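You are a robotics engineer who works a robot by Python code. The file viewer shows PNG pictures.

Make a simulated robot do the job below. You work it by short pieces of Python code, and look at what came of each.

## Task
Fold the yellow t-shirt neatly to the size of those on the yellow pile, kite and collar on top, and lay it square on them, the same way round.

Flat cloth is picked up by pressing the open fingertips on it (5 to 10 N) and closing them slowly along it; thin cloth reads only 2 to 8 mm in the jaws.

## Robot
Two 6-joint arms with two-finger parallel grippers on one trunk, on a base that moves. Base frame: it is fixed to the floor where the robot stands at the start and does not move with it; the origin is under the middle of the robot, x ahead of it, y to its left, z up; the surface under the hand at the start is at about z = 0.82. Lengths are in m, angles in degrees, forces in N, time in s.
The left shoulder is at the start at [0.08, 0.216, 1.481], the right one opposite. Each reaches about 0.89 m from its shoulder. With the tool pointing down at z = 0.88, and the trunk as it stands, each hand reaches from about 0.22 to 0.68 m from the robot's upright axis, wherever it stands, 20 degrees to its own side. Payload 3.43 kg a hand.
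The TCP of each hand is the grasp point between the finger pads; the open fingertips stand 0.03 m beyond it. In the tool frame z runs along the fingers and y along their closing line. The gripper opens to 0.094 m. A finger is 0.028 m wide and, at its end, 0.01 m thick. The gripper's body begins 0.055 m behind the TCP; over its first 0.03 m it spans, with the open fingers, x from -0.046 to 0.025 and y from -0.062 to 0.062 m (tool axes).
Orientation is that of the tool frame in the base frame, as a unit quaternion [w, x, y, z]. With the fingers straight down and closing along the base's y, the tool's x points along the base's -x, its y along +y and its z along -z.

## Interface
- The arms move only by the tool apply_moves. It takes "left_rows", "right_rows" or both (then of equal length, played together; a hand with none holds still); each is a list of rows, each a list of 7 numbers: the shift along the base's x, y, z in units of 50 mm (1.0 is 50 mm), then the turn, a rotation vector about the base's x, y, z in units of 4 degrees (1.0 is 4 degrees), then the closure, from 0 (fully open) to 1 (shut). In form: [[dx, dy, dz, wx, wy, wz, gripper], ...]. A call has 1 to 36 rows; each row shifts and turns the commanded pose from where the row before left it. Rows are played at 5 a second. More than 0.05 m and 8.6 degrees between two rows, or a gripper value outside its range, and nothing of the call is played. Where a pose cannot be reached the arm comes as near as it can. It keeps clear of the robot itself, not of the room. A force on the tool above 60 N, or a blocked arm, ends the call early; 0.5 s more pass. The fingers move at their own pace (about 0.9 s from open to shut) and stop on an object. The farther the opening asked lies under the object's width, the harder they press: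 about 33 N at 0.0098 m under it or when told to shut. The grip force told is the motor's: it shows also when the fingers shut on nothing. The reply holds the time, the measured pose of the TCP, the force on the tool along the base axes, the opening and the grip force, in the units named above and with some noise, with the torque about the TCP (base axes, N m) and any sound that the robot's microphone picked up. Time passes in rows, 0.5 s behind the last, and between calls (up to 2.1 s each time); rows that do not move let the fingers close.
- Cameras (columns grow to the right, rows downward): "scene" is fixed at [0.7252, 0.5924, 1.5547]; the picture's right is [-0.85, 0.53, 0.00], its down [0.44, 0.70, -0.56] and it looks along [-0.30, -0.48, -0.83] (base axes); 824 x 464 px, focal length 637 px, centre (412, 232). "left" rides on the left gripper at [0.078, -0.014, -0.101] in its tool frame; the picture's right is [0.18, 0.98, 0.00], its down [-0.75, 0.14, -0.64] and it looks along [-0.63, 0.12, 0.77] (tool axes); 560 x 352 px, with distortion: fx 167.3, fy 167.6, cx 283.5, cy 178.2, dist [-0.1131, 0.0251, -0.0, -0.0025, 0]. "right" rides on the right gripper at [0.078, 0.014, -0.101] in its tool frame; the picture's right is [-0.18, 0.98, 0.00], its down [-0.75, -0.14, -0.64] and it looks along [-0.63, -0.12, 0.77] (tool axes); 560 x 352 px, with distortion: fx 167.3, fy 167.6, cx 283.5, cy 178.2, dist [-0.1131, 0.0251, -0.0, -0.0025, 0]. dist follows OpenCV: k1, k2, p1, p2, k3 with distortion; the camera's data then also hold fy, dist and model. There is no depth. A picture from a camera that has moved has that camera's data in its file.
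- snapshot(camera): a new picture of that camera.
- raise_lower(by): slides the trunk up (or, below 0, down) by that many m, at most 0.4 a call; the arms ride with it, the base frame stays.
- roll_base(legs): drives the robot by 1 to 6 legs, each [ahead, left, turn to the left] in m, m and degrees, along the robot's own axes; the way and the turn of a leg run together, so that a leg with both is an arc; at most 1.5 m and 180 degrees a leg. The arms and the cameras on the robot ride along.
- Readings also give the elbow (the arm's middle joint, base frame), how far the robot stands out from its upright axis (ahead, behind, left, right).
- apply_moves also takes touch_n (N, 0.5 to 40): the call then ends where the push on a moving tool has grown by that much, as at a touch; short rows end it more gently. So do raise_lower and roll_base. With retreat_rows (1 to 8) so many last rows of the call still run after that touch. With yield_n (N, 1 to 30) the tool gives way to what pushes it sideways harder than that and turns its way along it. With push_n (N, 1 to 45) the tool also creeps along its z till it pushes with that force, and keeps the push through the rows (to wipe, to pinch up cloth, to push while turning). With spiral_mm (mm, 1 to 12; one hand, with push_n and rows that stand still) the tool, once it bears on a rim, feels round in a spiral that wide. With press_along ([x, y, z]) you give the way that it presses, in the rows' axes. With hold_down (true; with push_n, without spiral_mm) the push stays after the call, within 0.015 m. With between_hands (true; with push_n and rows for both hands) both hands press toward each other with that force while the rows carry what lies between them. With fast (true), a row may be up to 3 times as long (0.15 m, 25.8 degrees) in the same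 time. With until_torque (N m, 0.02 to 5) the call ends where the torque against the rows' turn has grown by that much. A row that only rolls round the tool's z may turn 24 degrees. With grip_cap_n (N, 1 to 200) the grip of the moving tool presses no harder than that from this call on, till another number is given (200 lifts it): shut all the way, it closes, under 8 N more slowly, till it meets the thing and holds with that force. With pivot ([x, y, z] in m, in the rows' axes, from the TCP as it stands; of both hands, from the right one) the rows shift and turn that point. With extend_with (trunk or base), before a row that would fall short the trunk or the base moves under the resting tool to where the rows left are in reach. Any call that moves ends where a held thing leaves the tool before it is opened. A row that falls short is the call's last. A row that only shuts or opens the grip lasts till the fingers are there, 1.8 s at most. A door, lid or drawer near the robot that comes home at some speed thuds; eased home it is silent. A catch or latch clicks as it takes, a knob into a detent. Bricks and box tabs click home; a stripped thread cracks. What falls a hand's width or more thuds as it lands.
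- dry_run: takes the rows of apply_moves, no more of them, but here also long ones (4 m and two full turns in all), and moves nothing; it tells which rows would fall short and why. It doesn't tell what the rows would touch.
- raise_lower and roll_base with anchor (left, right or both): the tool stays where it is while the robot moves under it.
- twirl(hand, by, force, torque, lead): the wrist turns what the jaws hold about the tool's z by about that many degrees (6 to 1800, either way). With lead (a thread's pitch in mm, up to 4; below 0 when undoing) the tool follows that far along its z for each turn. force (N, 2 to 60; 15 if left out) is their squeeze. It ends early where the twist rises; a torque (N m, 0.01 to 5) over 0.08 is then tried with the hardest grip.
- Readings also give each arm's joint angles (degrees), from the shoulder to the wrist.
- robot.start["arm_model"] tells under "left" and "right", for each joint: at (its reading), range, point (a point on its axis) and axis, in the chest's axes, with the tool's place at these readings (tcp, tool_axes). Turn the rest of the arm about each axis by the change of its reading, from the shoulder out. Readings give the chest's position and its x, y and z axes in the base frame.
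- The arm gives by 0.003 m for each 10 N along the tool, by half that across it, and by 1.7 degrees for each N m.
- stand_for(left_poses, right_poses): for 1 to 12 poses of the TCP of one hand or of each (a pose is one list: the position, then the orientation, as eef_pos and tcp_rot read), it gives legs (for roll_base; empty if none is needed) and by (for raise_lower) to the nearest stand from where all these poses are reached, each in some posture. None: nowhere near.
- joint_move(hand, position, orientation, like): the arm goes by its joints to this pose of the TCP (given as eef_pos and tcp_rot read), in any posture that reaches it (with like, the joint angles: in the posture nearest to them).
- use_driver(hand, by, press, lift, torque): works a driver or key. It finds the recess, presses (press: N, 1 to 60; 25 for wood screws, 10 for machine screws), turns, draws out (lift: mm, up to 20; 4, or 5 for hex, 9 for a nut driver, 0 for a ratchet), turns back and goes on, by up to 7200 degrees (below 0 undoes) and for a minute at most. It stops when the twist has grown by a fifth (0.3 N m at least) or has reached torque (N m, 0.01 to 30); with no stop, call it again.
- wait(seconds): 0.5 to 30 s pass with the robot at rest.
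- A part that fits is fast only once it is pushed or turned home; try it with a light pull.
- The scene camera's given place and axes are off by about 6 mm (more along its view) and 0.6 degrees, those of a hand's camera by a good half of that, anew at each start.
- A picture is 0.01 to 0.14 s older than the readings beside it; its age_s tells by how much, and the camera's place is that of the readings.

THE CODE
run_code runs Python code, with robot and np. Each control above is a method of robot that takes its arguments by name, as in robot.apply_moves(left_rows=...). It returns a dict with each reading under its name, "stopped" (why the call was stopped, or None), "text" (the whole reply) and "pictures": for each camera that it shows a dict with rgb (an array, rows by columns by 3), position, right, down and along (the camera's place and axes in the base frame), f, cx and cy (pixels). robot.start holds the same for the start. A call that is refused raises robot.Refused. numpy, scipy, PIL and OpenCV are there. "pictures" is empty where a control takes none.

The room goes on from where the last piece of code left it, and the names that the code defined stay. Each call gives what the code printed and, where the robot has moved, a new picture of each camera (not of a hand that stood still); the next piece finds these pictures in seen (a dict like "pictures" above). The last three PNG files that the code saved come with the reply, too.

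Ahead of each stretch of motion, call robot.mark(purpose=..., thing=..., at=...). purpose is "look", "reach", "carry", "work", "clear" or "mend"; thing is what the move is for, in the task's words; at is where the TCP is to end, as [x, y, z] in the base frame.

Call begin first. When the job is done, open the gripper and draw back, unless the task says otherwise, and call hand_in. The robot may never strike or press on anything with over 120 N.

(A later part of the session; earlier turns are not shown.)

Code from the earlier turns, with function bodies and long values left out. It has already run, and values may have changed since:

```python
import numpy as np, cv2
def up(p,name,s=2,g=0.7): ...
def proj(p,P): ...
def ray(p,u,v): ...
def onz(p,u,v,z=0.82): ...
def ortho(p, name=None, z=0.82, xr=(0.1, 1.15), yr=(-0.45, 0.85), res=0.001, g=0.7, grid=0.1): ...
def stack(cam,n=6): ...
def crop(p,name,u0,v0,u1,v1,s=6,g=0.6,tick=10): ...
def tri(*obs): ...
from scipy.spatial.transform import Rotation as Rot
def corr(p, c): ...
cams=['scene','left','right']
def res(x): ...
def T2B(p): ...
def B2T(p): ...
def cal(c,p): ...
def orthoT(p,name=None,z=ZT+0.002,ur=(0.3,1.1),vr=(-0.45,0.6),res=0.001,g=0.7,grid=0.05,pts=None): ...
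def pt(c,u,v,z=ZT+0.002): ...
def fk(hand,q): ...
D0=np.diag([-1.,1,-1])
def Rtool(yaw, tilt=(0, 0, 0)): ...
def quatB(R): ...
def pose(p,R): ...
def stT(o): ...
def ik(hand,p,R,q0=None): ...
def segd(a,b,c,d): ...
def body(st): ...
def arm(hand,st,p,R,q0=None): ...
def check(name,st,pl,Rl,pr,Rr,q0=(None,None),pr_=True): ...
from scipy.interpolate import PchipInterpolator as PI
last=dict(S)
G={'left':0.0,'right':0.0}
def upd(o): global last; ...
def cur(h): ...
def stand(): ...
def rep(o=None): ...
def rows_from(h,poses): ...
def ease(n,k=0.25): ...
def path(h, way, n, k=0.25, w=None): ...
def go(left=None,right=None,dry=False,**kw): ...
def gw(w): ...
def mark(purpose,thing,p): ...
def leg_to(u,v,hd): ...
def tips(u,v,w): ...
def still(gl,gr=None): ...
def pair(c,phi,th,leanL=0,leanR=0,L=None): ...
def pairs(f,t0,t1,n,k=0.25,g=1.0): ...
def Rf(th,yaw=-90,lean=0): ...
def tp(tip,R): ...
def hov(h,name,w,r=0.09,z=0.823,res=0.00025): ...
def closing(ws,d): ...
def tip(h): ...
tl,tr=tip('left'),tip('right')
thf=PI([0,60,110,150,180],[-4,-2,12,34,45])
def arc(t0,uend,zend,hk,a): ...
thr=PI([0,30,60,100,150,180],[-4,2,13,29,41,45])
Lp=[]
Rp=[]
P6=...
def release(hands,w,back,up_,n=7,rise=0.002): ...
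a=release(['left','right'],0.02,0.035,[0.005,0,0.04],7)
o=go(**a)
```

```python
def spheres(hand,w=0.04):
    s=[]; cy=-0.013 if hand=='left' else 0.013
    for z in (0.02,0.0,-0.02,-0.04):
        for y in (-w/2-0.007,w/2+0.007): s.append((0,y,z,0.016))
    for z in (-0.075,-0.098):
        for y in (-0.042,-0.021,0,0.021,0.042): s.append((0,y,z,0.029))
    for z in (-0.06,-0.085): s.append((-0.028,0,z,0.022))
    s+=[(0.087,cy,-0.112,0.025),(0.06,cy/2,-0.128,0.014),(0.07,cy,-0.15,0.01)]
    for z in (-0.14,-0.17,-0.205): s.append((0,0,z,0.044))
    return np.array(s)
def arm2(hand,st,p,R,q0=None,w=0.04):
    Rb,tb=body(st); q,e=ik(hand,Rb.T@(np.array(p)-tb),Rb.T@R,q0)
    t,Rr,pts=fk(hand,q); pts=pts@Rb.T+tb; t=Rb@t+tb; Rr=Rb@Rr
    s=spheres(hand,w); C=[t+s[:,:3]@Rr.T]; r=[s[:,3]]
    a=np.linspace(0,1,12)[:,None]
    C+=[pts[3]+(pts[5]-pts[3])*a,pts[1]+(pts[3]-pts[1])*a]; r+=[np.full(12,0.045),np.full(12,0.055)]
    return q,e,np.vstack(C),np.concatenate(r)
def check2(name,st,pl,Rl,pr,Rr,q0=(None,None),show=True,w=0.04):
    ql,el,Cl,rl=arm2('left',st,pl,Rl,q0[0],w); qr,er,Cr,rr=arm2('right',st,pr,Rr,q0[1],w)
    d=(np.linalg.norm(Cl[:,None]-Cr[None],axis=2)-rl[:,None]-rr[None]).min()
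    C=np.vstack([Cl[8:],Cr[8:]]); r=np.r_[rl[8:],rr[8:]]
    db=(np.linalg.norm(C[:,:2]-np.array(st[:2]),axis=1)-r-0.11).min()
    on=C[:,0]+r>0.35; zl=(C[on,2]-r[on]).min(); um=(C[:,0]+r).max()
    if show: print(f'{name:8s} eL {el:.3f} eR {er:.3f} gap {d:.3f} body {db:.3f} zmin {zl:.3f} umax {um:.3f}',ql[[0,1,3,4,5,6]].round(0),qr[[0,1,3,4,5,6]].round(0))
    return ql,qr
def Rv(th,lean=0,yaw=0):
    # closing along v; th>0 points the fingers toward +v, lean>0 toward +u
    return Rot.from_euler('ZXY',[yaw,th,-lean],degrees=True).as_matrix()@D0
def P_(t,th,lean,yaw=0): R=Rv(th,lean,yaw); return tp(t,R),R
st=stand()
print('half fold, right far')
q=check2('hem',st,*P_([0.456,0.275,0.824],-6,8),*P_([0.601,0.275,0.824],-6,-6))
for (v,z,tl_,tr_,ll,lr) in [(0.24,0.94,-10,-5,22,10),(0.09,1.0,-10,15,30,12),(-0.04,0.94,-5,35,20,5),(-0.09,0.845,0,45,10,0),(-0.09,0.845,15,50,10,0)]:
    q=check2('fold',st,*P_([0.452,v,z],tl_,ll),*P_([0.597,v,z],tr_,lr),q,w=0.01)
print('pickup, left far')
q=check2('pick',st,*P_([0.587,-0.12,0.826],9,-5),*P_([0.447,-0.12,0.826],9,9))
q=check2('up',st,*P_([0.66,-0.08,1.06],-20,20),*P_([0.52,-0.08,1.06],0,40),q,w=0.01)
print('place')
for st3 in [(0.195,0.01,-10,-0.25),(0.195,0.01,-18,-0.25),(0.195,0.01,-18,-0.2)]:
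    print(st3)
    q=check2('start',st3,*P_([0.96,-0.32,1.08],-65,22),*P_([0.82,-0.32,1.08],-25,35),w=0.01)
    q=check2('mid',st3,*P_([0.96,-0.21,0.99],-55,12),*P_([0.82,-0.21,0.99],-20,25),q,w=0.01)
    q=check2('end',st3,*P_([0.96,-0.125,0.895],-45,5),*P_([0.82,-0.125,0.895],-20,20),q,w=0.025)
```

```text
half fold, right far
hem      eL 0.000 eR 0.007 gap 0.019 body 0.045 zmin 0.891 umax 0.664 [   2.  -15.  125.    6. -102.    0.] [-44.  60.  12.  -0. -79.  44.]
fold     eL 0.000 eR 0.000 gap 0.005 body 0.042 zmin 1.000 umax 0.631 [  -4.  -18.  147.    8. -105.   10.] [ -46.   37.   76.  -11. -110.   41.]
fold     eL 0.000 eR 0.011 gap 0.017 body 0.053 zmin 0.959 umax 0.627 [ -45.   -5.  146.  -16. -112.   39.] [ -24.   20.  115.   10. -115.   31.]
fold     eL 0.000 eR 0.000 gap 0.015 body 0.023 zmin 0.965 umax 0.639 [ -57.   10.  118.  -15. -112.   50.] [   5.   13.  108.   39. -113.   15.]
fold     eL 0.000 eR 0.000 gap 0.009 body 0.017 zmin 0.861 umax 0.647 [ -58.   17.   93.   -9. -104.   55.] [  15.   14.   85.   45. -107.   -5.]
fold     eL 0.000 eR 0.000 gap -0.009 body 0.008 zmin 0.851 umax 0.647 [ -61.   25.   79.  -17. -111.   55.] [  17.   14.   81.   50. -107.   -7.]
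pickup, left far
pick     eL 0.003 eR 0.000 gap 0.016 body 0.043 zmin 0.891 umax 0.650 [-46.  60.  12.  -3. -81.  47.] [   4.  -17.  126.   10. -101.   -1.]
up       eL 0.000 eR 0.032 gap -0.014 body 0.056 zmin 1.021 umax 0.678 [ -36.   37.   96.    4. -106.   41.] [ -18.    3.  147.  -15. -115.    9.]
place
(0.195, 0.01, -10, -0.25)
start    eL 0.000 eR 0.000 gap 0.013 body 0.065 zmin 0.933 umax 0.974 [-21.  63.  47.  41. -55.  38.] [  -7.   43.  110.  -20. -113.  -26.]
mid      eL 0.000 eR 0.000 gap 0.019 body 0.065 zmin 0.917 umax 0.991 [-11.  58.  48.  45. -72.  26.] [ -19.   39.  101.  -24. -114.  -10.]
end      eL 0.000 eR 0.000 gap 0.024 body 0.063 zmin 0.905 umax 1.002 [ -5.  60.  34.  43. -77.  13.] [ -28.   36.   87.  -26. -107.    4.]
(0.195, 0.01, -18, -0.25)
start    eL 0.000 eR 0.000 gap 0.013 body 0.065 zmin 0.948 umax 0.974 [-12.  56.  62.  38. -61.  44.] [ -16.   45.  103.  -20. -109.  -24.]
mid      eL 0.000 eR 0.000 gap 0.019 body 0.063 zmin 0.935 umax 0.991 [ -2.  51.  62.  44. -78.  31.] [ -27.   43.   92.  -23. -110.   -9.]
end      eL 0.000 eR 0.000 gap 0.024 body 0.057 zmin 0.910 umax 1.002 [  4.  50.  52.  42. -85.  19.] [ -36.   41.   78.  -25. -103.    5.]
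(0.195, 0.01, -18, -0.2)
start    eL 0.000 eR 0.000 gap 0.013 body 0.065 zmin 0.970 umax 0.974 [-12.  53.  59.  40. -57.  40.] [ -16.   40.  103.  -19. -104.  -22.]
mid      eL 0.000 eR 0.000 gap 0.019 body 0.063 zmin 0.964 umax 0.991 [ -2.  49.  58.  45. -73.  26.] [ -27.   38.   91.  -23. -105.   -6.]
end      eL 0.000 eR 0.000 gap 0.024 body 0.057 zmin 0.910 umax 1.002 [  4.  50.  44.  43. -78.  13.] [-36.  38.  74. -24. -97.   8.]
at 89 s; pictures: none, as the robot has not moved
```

```python
for st3 in [(0.195,0.0,0,-0.25),(0.195,0.0,10,-0.25),(0.195,0.0,18,-0.25)]:
    print(st3)
    q=check2('start',st3,*P_([0.82,-0.32,1.08],-70,25),*P_([0.96,-0.32,1.08],-10,30),w=0.01)
    q=check2('mid',st3,*P_([0.82,-0.21,0.99],-55,20),*P_([0.96,-0.21,0.99],-5,20),q,w=0.01)
    q=check2('end',st3,*P_([0.82,-0.125,0.895],-45,15),*P_([0.96,-0.125,0.895],0,12),q,w=0.025)
print('left far, sequential')
for st in [(0.04,0.03,0,-0.17),(0.05,0.05,-5,-0.15)]:
    print(st)
    q=check2('hem',st,*P_([0.601,0.275,0.83],-30,0),*P_([0.456,0.275,0.824],-6,8))
    for (v,z,tl_,tr_,ll,lr) in [(0.24,0.94,-25,-5,5,20),(0.09,1.0,-10,15,15,32),(-0.04,0.94,10,30,8,22),(-0.09,0.845,25,45,0,10)]:
        q=check2('fold',st,*P_([0.597,v,z],tl_,ll),*P_([0.452,v,z],tr_,lr),q,w=0.01)
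    q=check2('pick',st,*P_([0.587,-0.12,0.826],9,-5),*P_([0.447,-0.12,0.826],9,9))
    q=check2('up',st,*P_([0.66,-0.08,1.06],-25,20),*P_([0.52,-0.08,1.06],0,42),q,w=0.01)
```

```text
(0.195, 0.0, 0, -0.25)
start    eL 0.000 eR 0.000 gap -0.040 body 0.055 zmin 0.941 umax 0.961 [-37.  44.  82.  30. -60.  56.] [   7.   59.   78.   -5. -106.  -12.]
mid      eL 0.000 eR 0.000 gap 0.004 body 0.063 zmin 0.907 umax 0.978 [-28.  37.  89.  32. -77.  45.] [  -2.   56.   68.   -6. -104.   -1.]
end      eL 0.000 eR 0.000 gap 0.009 body 0.065 zmin 0.884 umax 0.991 [-20.  31.  87.  34. -84.  33.] [ -8.  58.  48.  -2. -94.   8.]
(0.195, 0.0, 10, -0.25)
start    eL 0.000 eR 0.000 gap -0.047 body 0.043 zmin 0.971 umax 0.961 [-46.  50.  70.  33. -55.  51.] [  19.   54.   88.   -4. -111.  -15.]
mid      eL 0.000 eR 0.000 gap -0.008 body 0.055 zmin 0.933 umax 0.978 [-37.  42.  78.  34. -73.  42.] [   9.   51.   80.   -5. -111.   -3.]
end      eL 0.000 eR 0.000 gap 0.009 body 0.061 zmin 0.908 umax 0.991 [-30.  37.  75.  34. -80.  30.] [   3.   50.   65.   -1. -103.    7.]
(0.195, 0.0, 18, -0.25)
start    eL 0.000 eR 0.000 gap -0.041 body 0.030 zmin 0.982 umax 0.961 [-52.  55.  59.  37. -51.  46.] [  30.   52.   94.   -3. -115.  -16.]
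mid      eL 0.000 eR 0.000 gap -0.018 body 0.046 zmin 0.957 umax 0.978 [-44.  47.  68.  35. -70.  38.] [  19.   47.   88.   -5. -115.   -5.]
end      eL 0.000 eR 0.000 gap 0.009 body 0.055 zmin 0.908 umax 0.991 [-37.  43.  65.  35. -77.  27.] [  12.   45.   75.   -1. -108.    5.]
left far, sequential
(0.04, 0.03, 0, -0.17)
hem      eL 0.000 eR 0.000 gap -0.045 body 0.017 zmin 0.871 umax 0.651 [  17.   25.   78.   31. -110.   -8.] [-58.  38.  60. -10. -99.  56.]
fold     eL 0.024 eR 0.000 gap -0.058 body 0.011 zmin 0.957 umax 0.640 [  12.   22.  102.   31. -115.    6.] [ -60.   32.   90.  -22. -115.   49.]
fold     eL 0.024 eR 0.000 gap -0.013 body 0.041 zmin 0.968 umax 0.623 [ -15.   24.  114.    6. -115.   21.] [ -47.    8.  136.  -15. -111.   42.]
fold     eL 0.009 eR 0.000 gap 0.014 body 0.056 zmin 0.974 umax 0.637 [ -36.   38.   80.  -15. -115.   29.] [  -9.   -8.  140.   24. -102.   26.]
fold     eL 0.006 eR 0.000 gap 0.017 body 0.048 zmin 0.859 umax 0.643 [-42.  63.  12. -18. -91.  44.] [  13.   -8.  116.   47. -102.    4.]
pick     eL 0.000 eR 0.000 gap 0.018 body 0.052 zmin 0.890 umax 0.653 [-39.  57.  23.  -4. -90.  40.] [  -6.   -7.  124.    8. -106.   10.]
up       eL 0.000 eR 0.000 gap 0.013 body 0.063 zmin 1.006 umax 0.678 [ -27.   41.   94.   12. -105.   38.] [ -24.   10.  145.  -17. -115.   10.]
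(0.05, 0.05, -5, -0.15)
hem      eL 0.000 eR 0.000 gap -0.044 body 0.008 zmin 0.871 umax 0.651 [  22.   19.   83.   30. -109.   -8.] [-61.  37.  59. -10. -96.  55.]
fold     eL 0.020 eR 0.000 gap -0.057 body 0.002 zmin 0.962 umax 0.639 [  16.   17.  107.   30. -115.    6.] [ -64.   29.   91.  -21. -112.   49.]
fold     eL 0.019 eR 0.000 gap -0.007 body 0.041 zmin 0.946 umax 0.622 [ -13.   19.  118.    5. -115.   23.] [ -49.    5.  135.  -13. -107.   41.]
fold     eL 0.008 eR 0.000 gap 0.014 body 0.058 zmin 0.974 umax 0.636 [ -34.   34.   83.  -15. -115.   32.] [-10.  -9. 136.  26. -99.  22.]
fold     eL 0.004 eR 0.000 gap 0.017 body 0.052 zmin 0.859 umax 0.645 [-40.  61.  12. -17. -91.  47.] [  10.   -7.  111.   47. -101.   -0.]
pick     eL 0.000 eR 0.000 gap 0.018 body 0.055 zmin 0.890 umax 0.653 [-37.  52.  30.  -3. -92.  43.] [  -8.   -7.  120.    9. -103.    6.]
up       eL 0.000 eR 0.000 gap 0.013 body 0.064 zmin 1.006 umax 0.678 [ -25.   37.   99.   11. -105.   39.] [ -25.    7.  144.  -14. -110.   10.]
at 89 s; pictures: none, as the robot has not moved
```

```python
st=stand(); g=gw(0.044)
wl=[(*P_([0.50,0.30,0.90],-4,22,-45),g),(*P_([0.456,0.275,0.842],-6,10),g)]
wr=[(*P_([0.56,0.06,0.905],-3,16,-40),g),(*P_([0.60,0.19,0.885],-6,2,-5),g),(*P_([0.600,0.275,0.842],-6,-4),g)]
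Lp=path('left',wl,15)+[wl[-1]]*4; Rp=path('right',wr,19)
def checkpath(Lp,Rp,st=None,step=2,w=0.04):
    st=st or stand(); q=(np.array(last['left_joint angles']),np.array(last['right_joint angles']))
    for i in list(range(0,len(Lp)-1,step))+[len(Lp)-1]:
        q=check2(str(i),st,Lp[i][0],Lp[i][1],Rp[i][0],Rp[i][1],q,w=w)
checkpath(Lp,Rp); go(left=Lp,right=Rp,dry=True)
q=check2('hem',st,*P_([0.456,0.275,0.820],-6,10),*P_([0.600,0.275,0.820],-6,-4))
st_=st[:3]+(-0.02,)
for (v,z,tl_,tr_,ll,lr) in [(0.275,0.943,-6,-6,10,-4),(0.22,0.99,-4,0,17,3),(0.12,0.97,5,18,14,2),(0.04,0.91,18,36,10,0),(-0.014,0.85,30,45,10,-3)]:
    q=check2('fold',st_,*P_([0.452,v,z],tl_,ll),*P_([0.597,v,z],tr_,lr),q,w=0.01)
```

```text
0        eL 0.000 eR 0.000 gap 0.160 body 0.057 zmin 0.924 umax 0.548 [ -5. -18. 131.  -3. -69. -84.] [-36. -28. 138. -25. -73. 124.]
2        eL 0.000 eR 0.000 gap 0.171 body 0.052 zmin 0.933 umax 0.550 [ -1. -16. 132.   1. -78. -80.] [-32. -24. 137. -20. -79. 113.]
4        eL 0.000 eR 0.000 gap 0.169 body 0.050 zmin 0.948 umax 0.549 [  6. -12. 132.   8. -93. -71.] [-30. -13. 133. -16. -92.  97.]
6        eL 0.000 eR 0.000 gap 0.146 body 0.058 zmin 0.962 umax 0.552 [  12.   -8.  130.   16. -106.  -59.] [ -32.   -1.  124.  -16. -106.   83.]
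8        eL 0.000 eR 0.000 gap 0.110 body 0.058 zmin 0.964 umax 0.585 [  16.   -7.  129.   21. -112.  -44.] [ -34.   11.  111.  -17. -115.   71.]
10       eL 0.000 eR 0.005 gap 0.068 body 0.049 zmin 0.944 umax 0.608 [  10.  -11.  131.   14. -108.  -24.] [ -36.   19.   98.  -15. -115.   60.]
12       eL 0.000 eR 0.000 gap 0.043 body 0.047 zmin 0.920 umax 0.638 [   4.  -15.  129.    8. -104.   -6.] [ -38.   29.   82.   -9. -112.   49.]
14       eL 0.000 eR 0.000 gap 0.030 body 0.049 zmin 0.911 umax 0.651 [   2.  -16.  128.    6. -103.    1.] [ -42.   39.   62.   -4. -105.   44.]
16       eL 0.000 eR 0.000 gap 0.021 body 0.046 zmin 0.911 umax 0.658 [   2.  -16.  128.    6. -103.    1.] [-44.  49.  39.  -2. -95.  45.]
18       eL 0.000 eR 0.000 gap 0.021 body 0.045 zmin 0.907 umax 0.661 [   2.  -16.  128.    6. -103.    1.] [-45.  56.  24.  -1. -87.  45.]
DRY [(np.float64(0.37), np.float64(9.6)), (np.float64(0.7), np.float64(8.7))] right hand would fall short: row 10, 11 (row 10: joint 5 at its end (1 is at the shoulder); short by 0.016 m and 6.0 degrees; another posture of the arm reaches the last pose; with extend_with the robot looks for a place from which the rows are in reach)
hem      eL 0.000 eR 0.004 gap 0.018 body 0.045 zmin 0.887 umax 0.658 [  2. -17. 125.   6. -98.   0.] [-45.  59.  12.  -1. -78.  45.]
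fold     eL 0.000 eR 0.001 gap 0.021 body 0.044 zmin 1.009 umax 0.657 [  2. -17. 126.   6. -99.   0.] [-45.  60.  12.  -1. -79.  45.]
fold     eL 0.000 eR 0.000 gap 0.014 body 0.050 zmin 1.058 umax 0.642 [-15. -19. 135.  -1. -99.  15.] [ -41.   34.   71.   -2. -102.   40.]
fold     eL 0.000 eR 0.000 gap 0.013 body 0.061 zmin 1.028 umax 0.644 [ -40.   -7.  122.  -13. -107.   35.] [-24.  18.  91.  16. -99.  28.]
fold     eL 0.000 eR 0.000 gap -0.003 body 0.032 zmin 0.941 umax 0.647 [ -53.    7.   93.  -20. -108.   47.] [ -6.  12.  83.  36. -90.   7.]
fold     eL 0.000 eR 0.000 gap -0.042 body 0.011 zmin 0.865 umax 0.654 [ -60.   24.   56.  -24. -101.   58.] [  5.  17.  60.  44. -87. -13.]
at 89 s; pictures: scene
```

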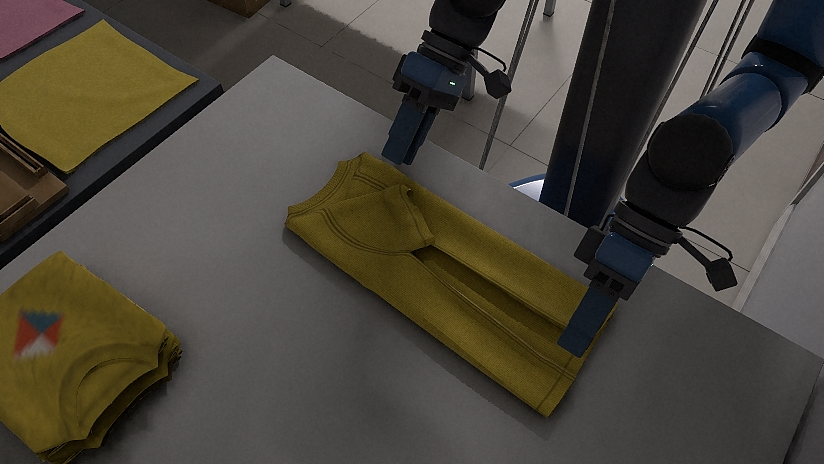

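```python
wl=[(*P_([0.51,0.29,0.90],-4,27,-45),g),(*P_([0.456,0.275,0.892],-6,11),g)]
wr=[(*P_([0.55,0.07,0.90],-3,25,-45),g),(*P_([0.595,0.19,0.893],-6,10,-10),g),(*P_([0.600,0.275,0.892],-6,-3),g)]
Lp=path('left',wl,18,k=0.2)+[wl[-1]]*3; Rp=path('right',wr,21,k=0.2)
checkpath(Lp,Rp,step=3)
st_=stand()[:3]+(-0.193,)
check2('hem',st_,*P_([0.456,0.275,0.822],-6,11),*P_([0.600,0.275,0.822],-6,-3))
mark('reach','yellow t-shirt',[0.602,0.278,0.853])
o=go(left=Lp,right=Rp)
if o and o['stopped'] is None:
    o=upd(robot.raise_lower(by=-0.052)); rep(o)
    hov('left','a.png',0.044,z=0.826); hov('right','b.png',0.044,z=0.826)
```

```text
0        eL 0.000 eR 0.000 gap 0.159 body 0.057 zmin 0.924 umax 0.549 [ -5. -18. 131.  -4. -69. -84.] [-36. -28. 138. -25. -74. 124.]
3        eL 0.000 eR 0.000 gap 0.160 body 0.051 zmin 0.936 umax 0.553 [  1. -15. 132.   4. -81. -78.] [-35. -19. 135. -22. -86. 110.]
6        eL 0.000 eR 0.000 gap 0.123 body 0.053 zmin 0.953 umax 0.551 [  9. -10. 131.  15. -97. -65.] [ -38.   -4.  125.  -23. -103.   93.]
9        eL 0.000 eR 0.000 gap 0.080 body 0.050 zmin 0.962 umax 0.570 [  17.   -7.  128.   26. -108.  -50.] [ -41.   10.  108.  -27. -114.   78.]
12       eL 0.000 eR 0.000 gap 0.028 body 0.049 zmin 0.961 umax 0.596 [  12.  -10.  132.   17. -108.  -27.] [ -42.   20.   95.  -22. -113.   63.]
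15       eL 0.000 eR 0.000 gap 0.004 body 0.048 zmin 0.961 umax 0.629 [   4.  -13.  135.    8. -111.   -3.] [ -43.   30.   80.  -13. -108.   49.]
18       eL 0.000 eR 0.000 gap 0.012 body 0.045 zmin 0.959 umax 0.652 [   2.  -13.  136.    7. -112.    2.] [ -44.   46.   52.   -4. -103.   45.]
20       eL 0.000 eR 0.000 gap 0.020 body 0.044 zmin 0.958 umax 0.657 [   2.  -13.  136.    7. -112.    2.] [ -45.   51.   43.   -2. -100.   45.]
hem      eL 0.000 eR 0.000 gap 0.020 body 0.044 zmin 0.888 umax 0.657 [   2.  -14.  134.    7. -108.    2.] [-45.  51.  40.  -2. -97.  45.]
stopped: None t 93.3 []
left tcp [0.4503 0.2781 0.9208] tip [0.456  0.2749 0.8915] z [ 0.19 -0.11 -0.98] y [ 0.    0.99 -0.11] F [1.7 0.9 0.4] w 0.043 g 0.0 [   2.  -13.    0.  136.    7. -112.    2.]
right tcp [0.6011 0.2778 0.922 ] tip [0.5995 0.2746 0.8922] z [-0.05 -0.1  -0.99] y [ 0.    0.99 -0.1 ] F [-1.1 -1.8 -0.4] w 0.0447 g 0.1 [ -45.   51.    0.   43.   -2. -100.   45.]
stand [ 0.091  0.077 -0.1   -0.138]
stopped: None t 94.5 []
left tcp [0.4504 0.2777 0.8692] tip [0.4561 0.2744 0.8399] z [ 0.19 -0.11 -0.98] y [ 0.    0.99 -0.11] F [2.1 1.1 0. ] w 0.043 g 0.1 [   2.  -13.    0.  136.    7. -112.    2.]
right tcp [0.6012 0.278  0.8708] tip [0.5996 0.2749 0.841 ] z [-0.05 -0.1  -0.99] y [ 0.    0.99 -0.1 ] F [-0.7 -1.5  2.4] w 0.0447 g 0.1 [ -45.   51.    0.   43.   -2. -100.   45.]
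stand [ 0.091  0.077 -0.1   -0.19 ]
at 94 s; pictures: scene, right, left, a.png, b.png
```

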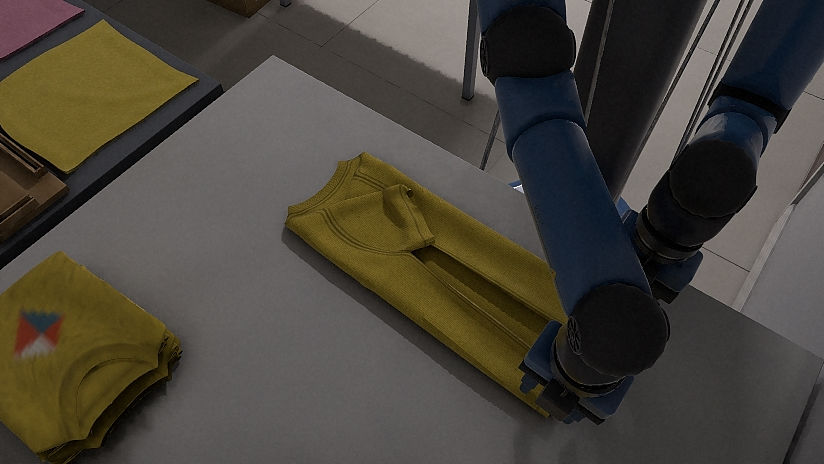

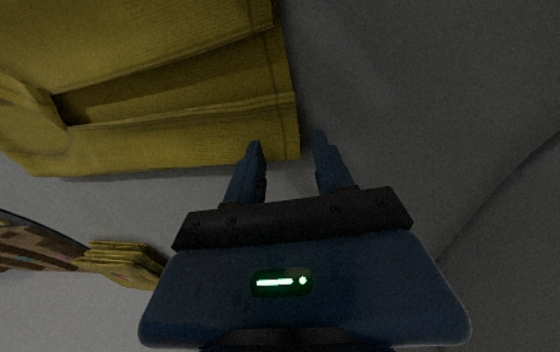

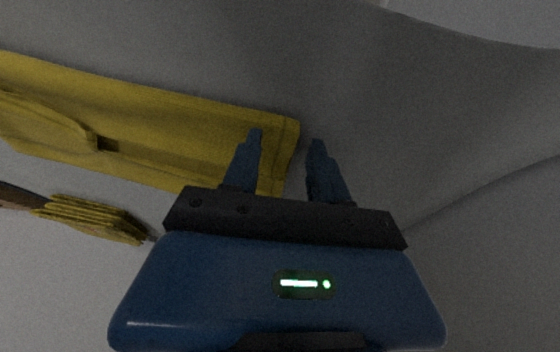

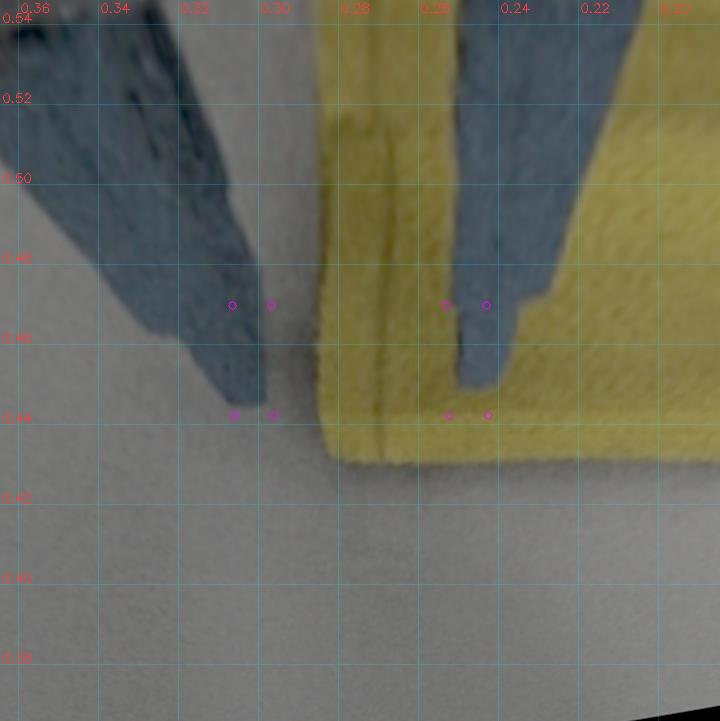

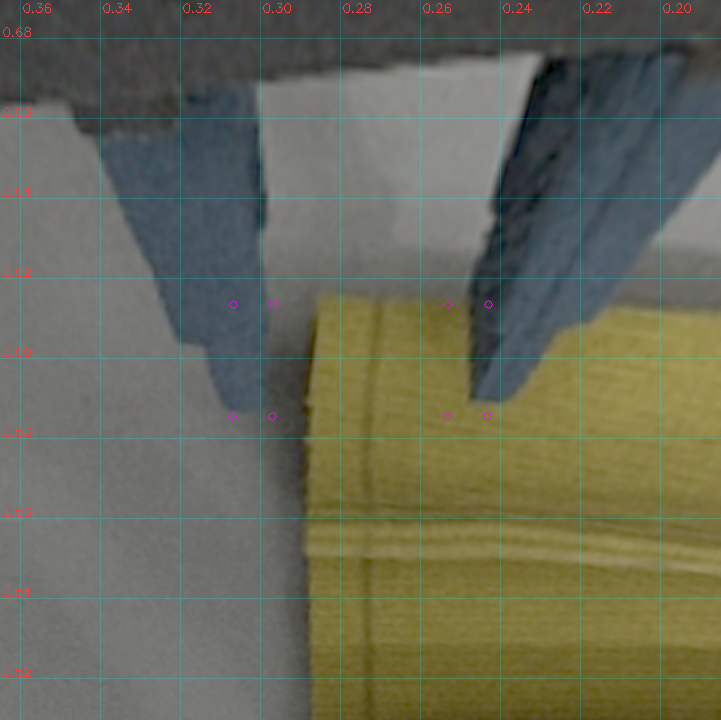

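```python
P8={k:stack(k,4) for k in cams}
crop(P8['scene'],'a.png',270,140,470,290,6,0.55); crop(P8['left'],'b.png',0,40,200,190,6,0.5)
```

```text
at 94 s; pictures: a.png, b.png
```

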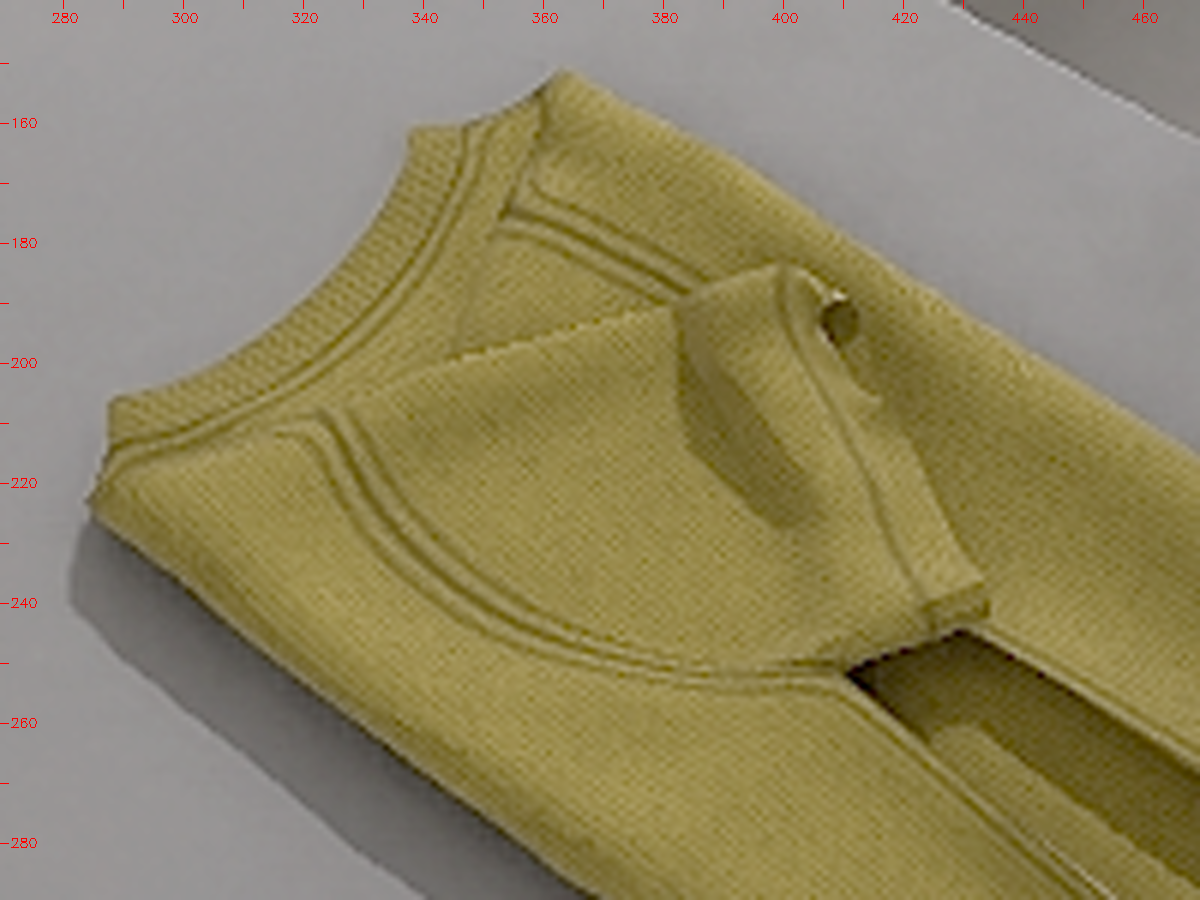

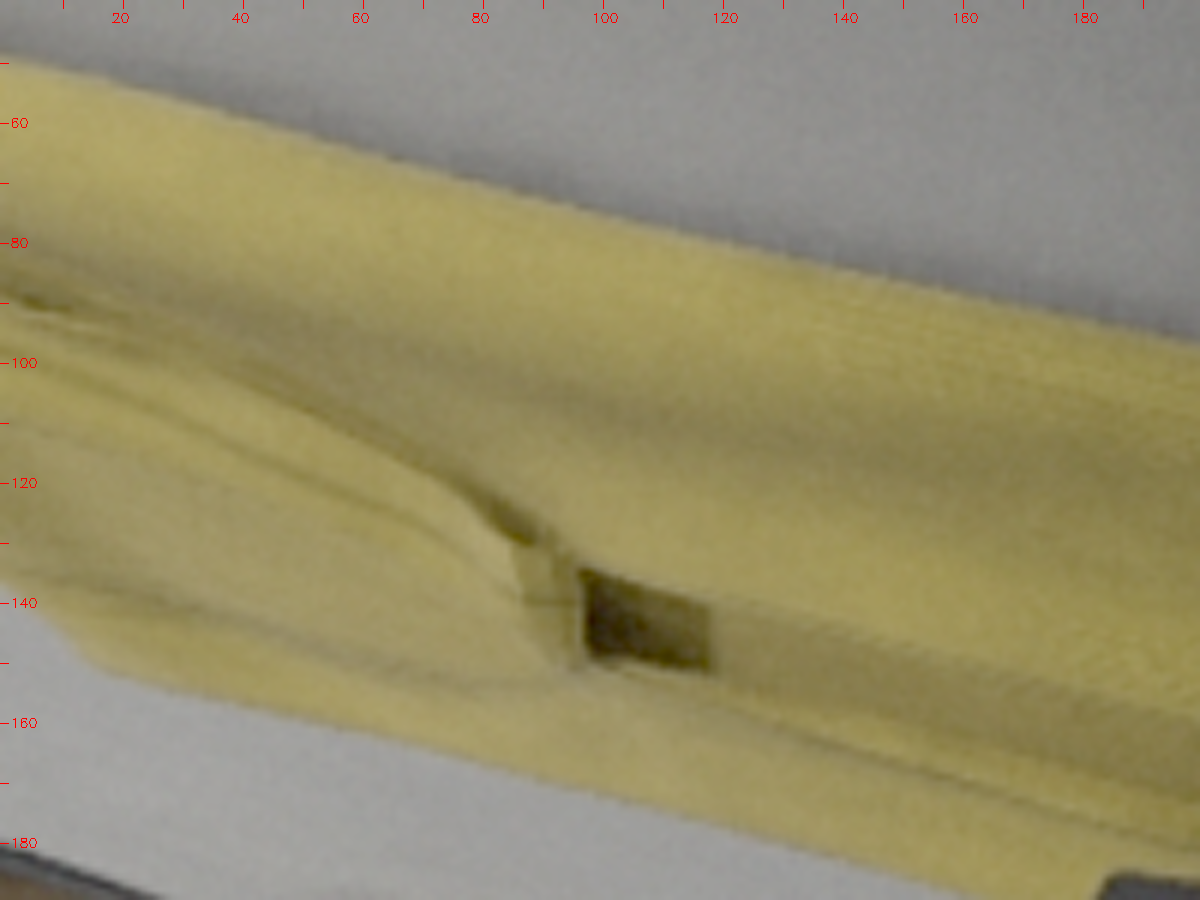

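```python
mark('reach','yellow t-shirt',[0.598,0.276,0.853])
o=go(left=path('left',[(*P_([0.451,0.2725,0.8285],-6,11),G['left'])],3),right=path('right',[(*P_([0.597,0.2725,0.8275],-6,-3),G['right'])],3))
o=upd(robot.apply_moves(left_rows=still([G['left']]*6),right_rows=still([G['right']]*6),push_n=8)); rep(o)
if min(last['left_contact_force'][2],last['right_contact_force'][2])>4.5:
    rows=still([gw(w) for w in (0.035,0.026,0.017,0.0,0.0)])
    o=upd(robot.apply_moves(left_rows=rows,right_rows=rows,push_n=8)); G['left']=G['right']=1.0; rep(o)
    P9={k:stack(k,3) for k in cams}
    crop(P9['left'],'a.png',180,80,380,220,6,0.45); crop(P9['right'],'b.png',160,0,380,220,5,0.45); orthoT(cal('scene',P9['scene']),'c.png',z=0.826,ur=(0.33,0.75),vr=(-0.25,0.4),res=0.0005,g=0.6)
```

```text
stopped: None t 95.4 []
left tcp [0.4452 0.2753 0.857 ] tip [0.4507 0.2723 0.8277] z [ 0.18 -0.1  -0.98] y [ 0.    0.99 -0.1 ] F [0.4 0.8 0.5] w 0.043 g 0.0 [   1.  -15.    0.  135.    6. -109.    2.]
right tcp [0.5986 0.2759 0.8568] tip [0.597  0.2728 0.827 ] z [-0.05 -0.1  -0.99] y [ 0.    0.99 -0.1 ] F [ 0.4 -1.7  1.9] w 0.0447 g 0.0 [-45.  50.   0.  42.  -2. -99.  45.]
stand [ 0.091  0.077 -0.1   -0.19 ]
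stopped: None t 96.8 []
left tcp [0.4454 0.275  0.8547] tip [0.451  0.2722 0.8254] z [ 0.19 -0.09 -0.98] y [ 0.    1.   -0.09] F [-0.6  1.6  7.6] w 0.0433 g 0.2 [   1.  -15.    0.  134.    6. -109.    2.]
right tcp [0.5978 0.2753 0.8541] tip [0.5963 0.2723 0.8243] z [-0.05 -0.1  -0.99] y [ 0.    0.99 -0.1 ] F [-0.3 -3.2  7.7] w 0.0445 g 0.1 [-45.  50.   0.  42.  -2. -98.  45.]
stand [ 0.091  0.077 -0.1   -0.19 ]
stopped: None t 103.4 []
left tcp [0.4457 0.2743 0.8535] tip [0.4516 0.2712 0.8242] z [ 0.2  -0.1  -0.98] y [-0.    0.99 -0.11] F [-0.3  1.5  8.2] w 0.008 g 3.6 [   1.  -15.    0.  134.    6. -108.    2.]
right tcp [0.5973 0.275  0.8535] tip [0.5959 0.2719 0.8237] z [-0.05 -0.1  -0.99] y [ 0.    0.99 -0.11] F [ 0.3 -2.   7.7] w 0.0086 g 5.9 [-45.  50.   0.  42.  -2. -98.  45.]
stand [ 0.091  0.077 -0.1   -0.19 ]
at 104 s; pictures: scene, right, left, a.png, b.png, c.png
```

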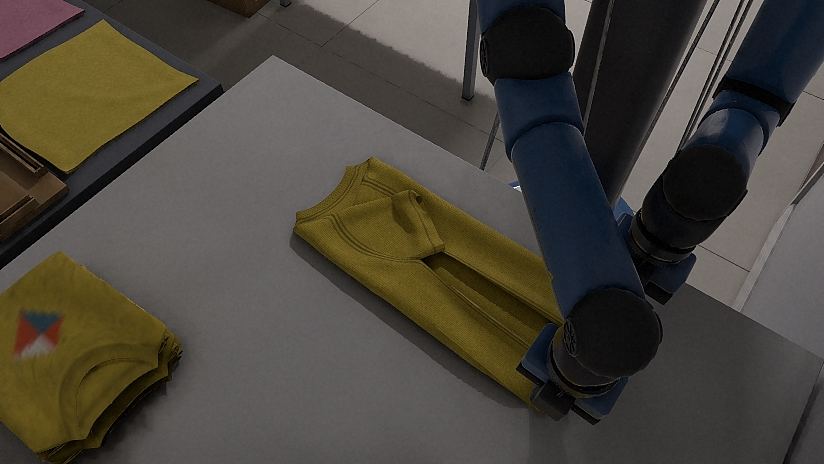

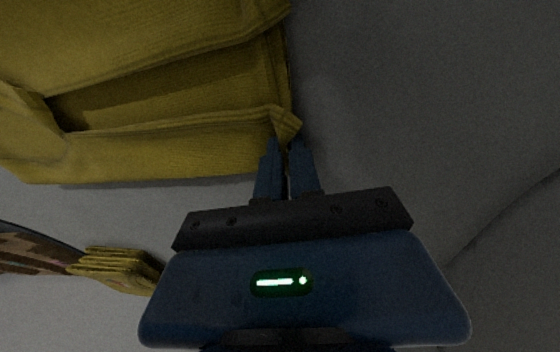

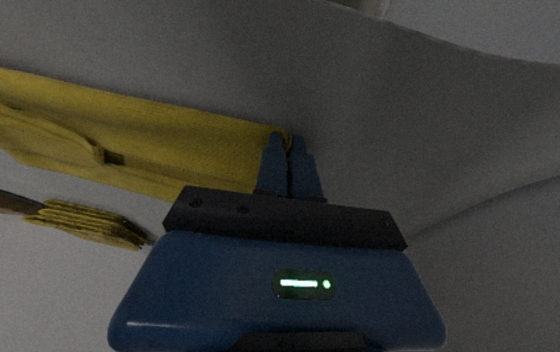

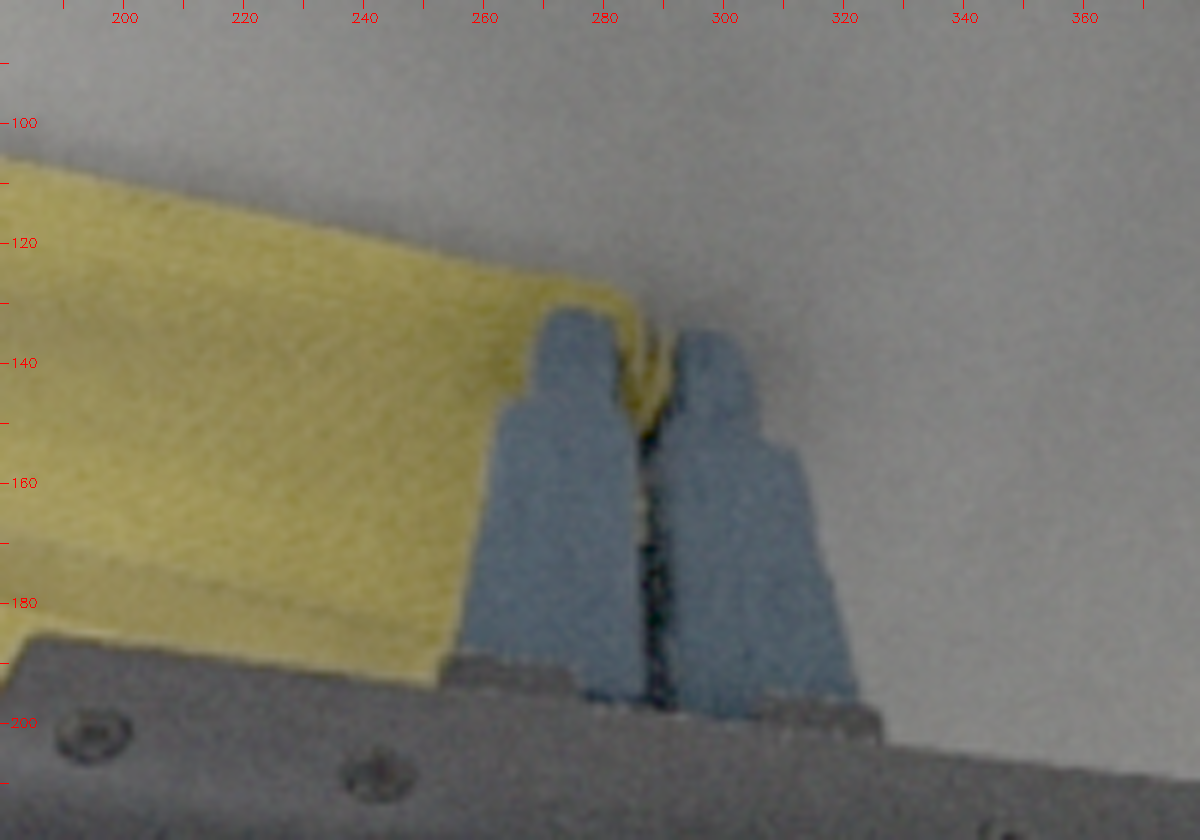

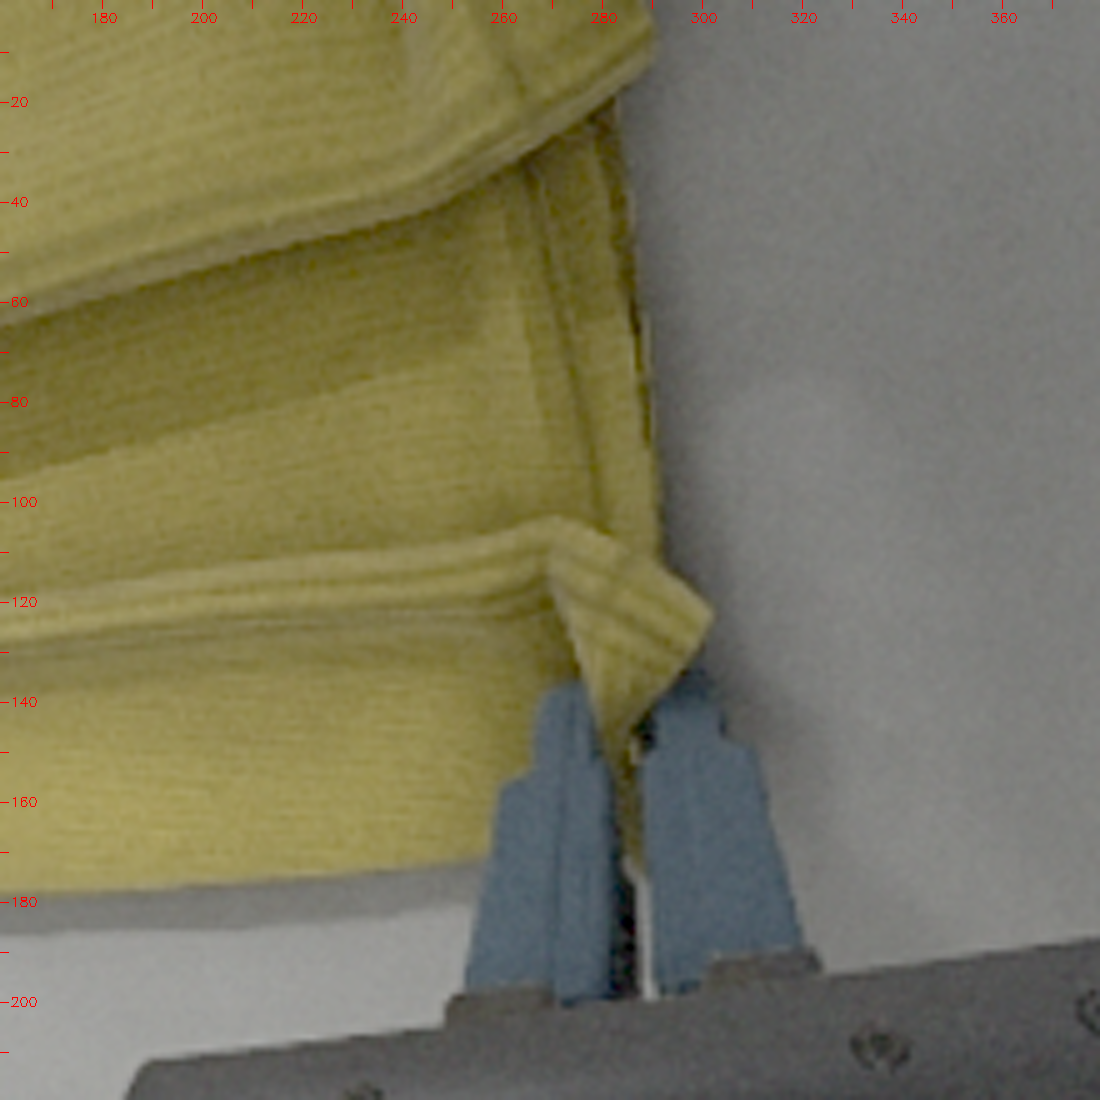

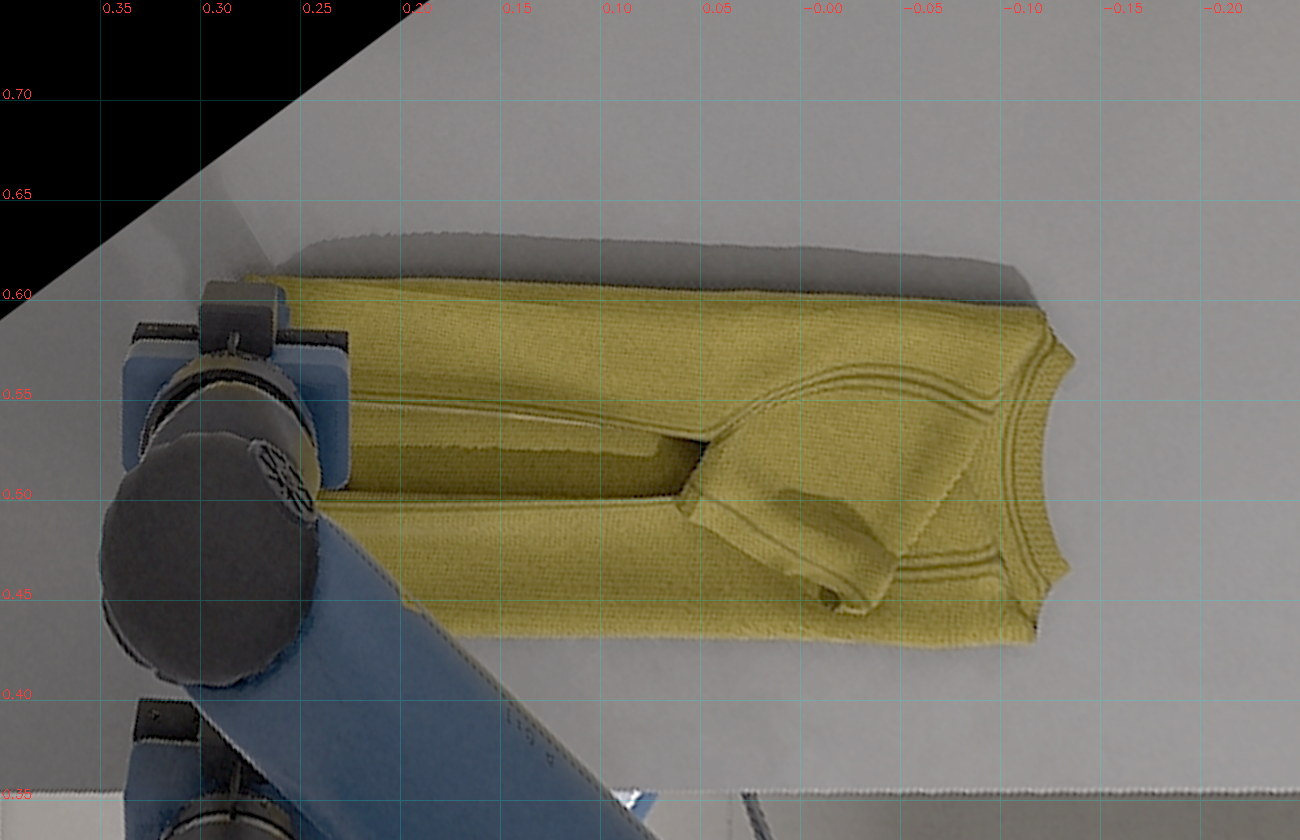

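```python
mark('work','yellow t-shirt',cur('right')[0]+[0,0,0.135])
o=upd(robot.raise_lower(by=0.135)); rep(o)
orthoT(cal('scene',stack('scene',3)),'c.png',z=0.826,ur=(0.33,0.75),vr=(-0.25,0.4),res=0.0005,g=0.6);
```

```text
stopped: None t 105.9 []
left tcp [0.4464 0.2749 0.9839] tip [0.452  0.2719 0.9546] z [ 0.19 -0.1  -0.98] y [-0.   1.  -0.1] F [-0.2 -0.5 -0.3] w 0.0046 g 31.7 [   1.  -15.    0.  134.    6. -108.    2.]
right tcp [0.5974 0.2748 0.9838] tip [0.5958 0.2717 0.954 ] z [-0.05 -0.1  -0.99] y [ 0.    0.99 -0.1 ] F [-0.7 -1.4 -0.2] w 0.0078 g 3.8 [-45.  50.   0.  42.  -2. -97.  45.]
stand [ 0.091  0.077 -0.1   -0.055]
at 106 s; pictures: scene, right, left, c.png
```

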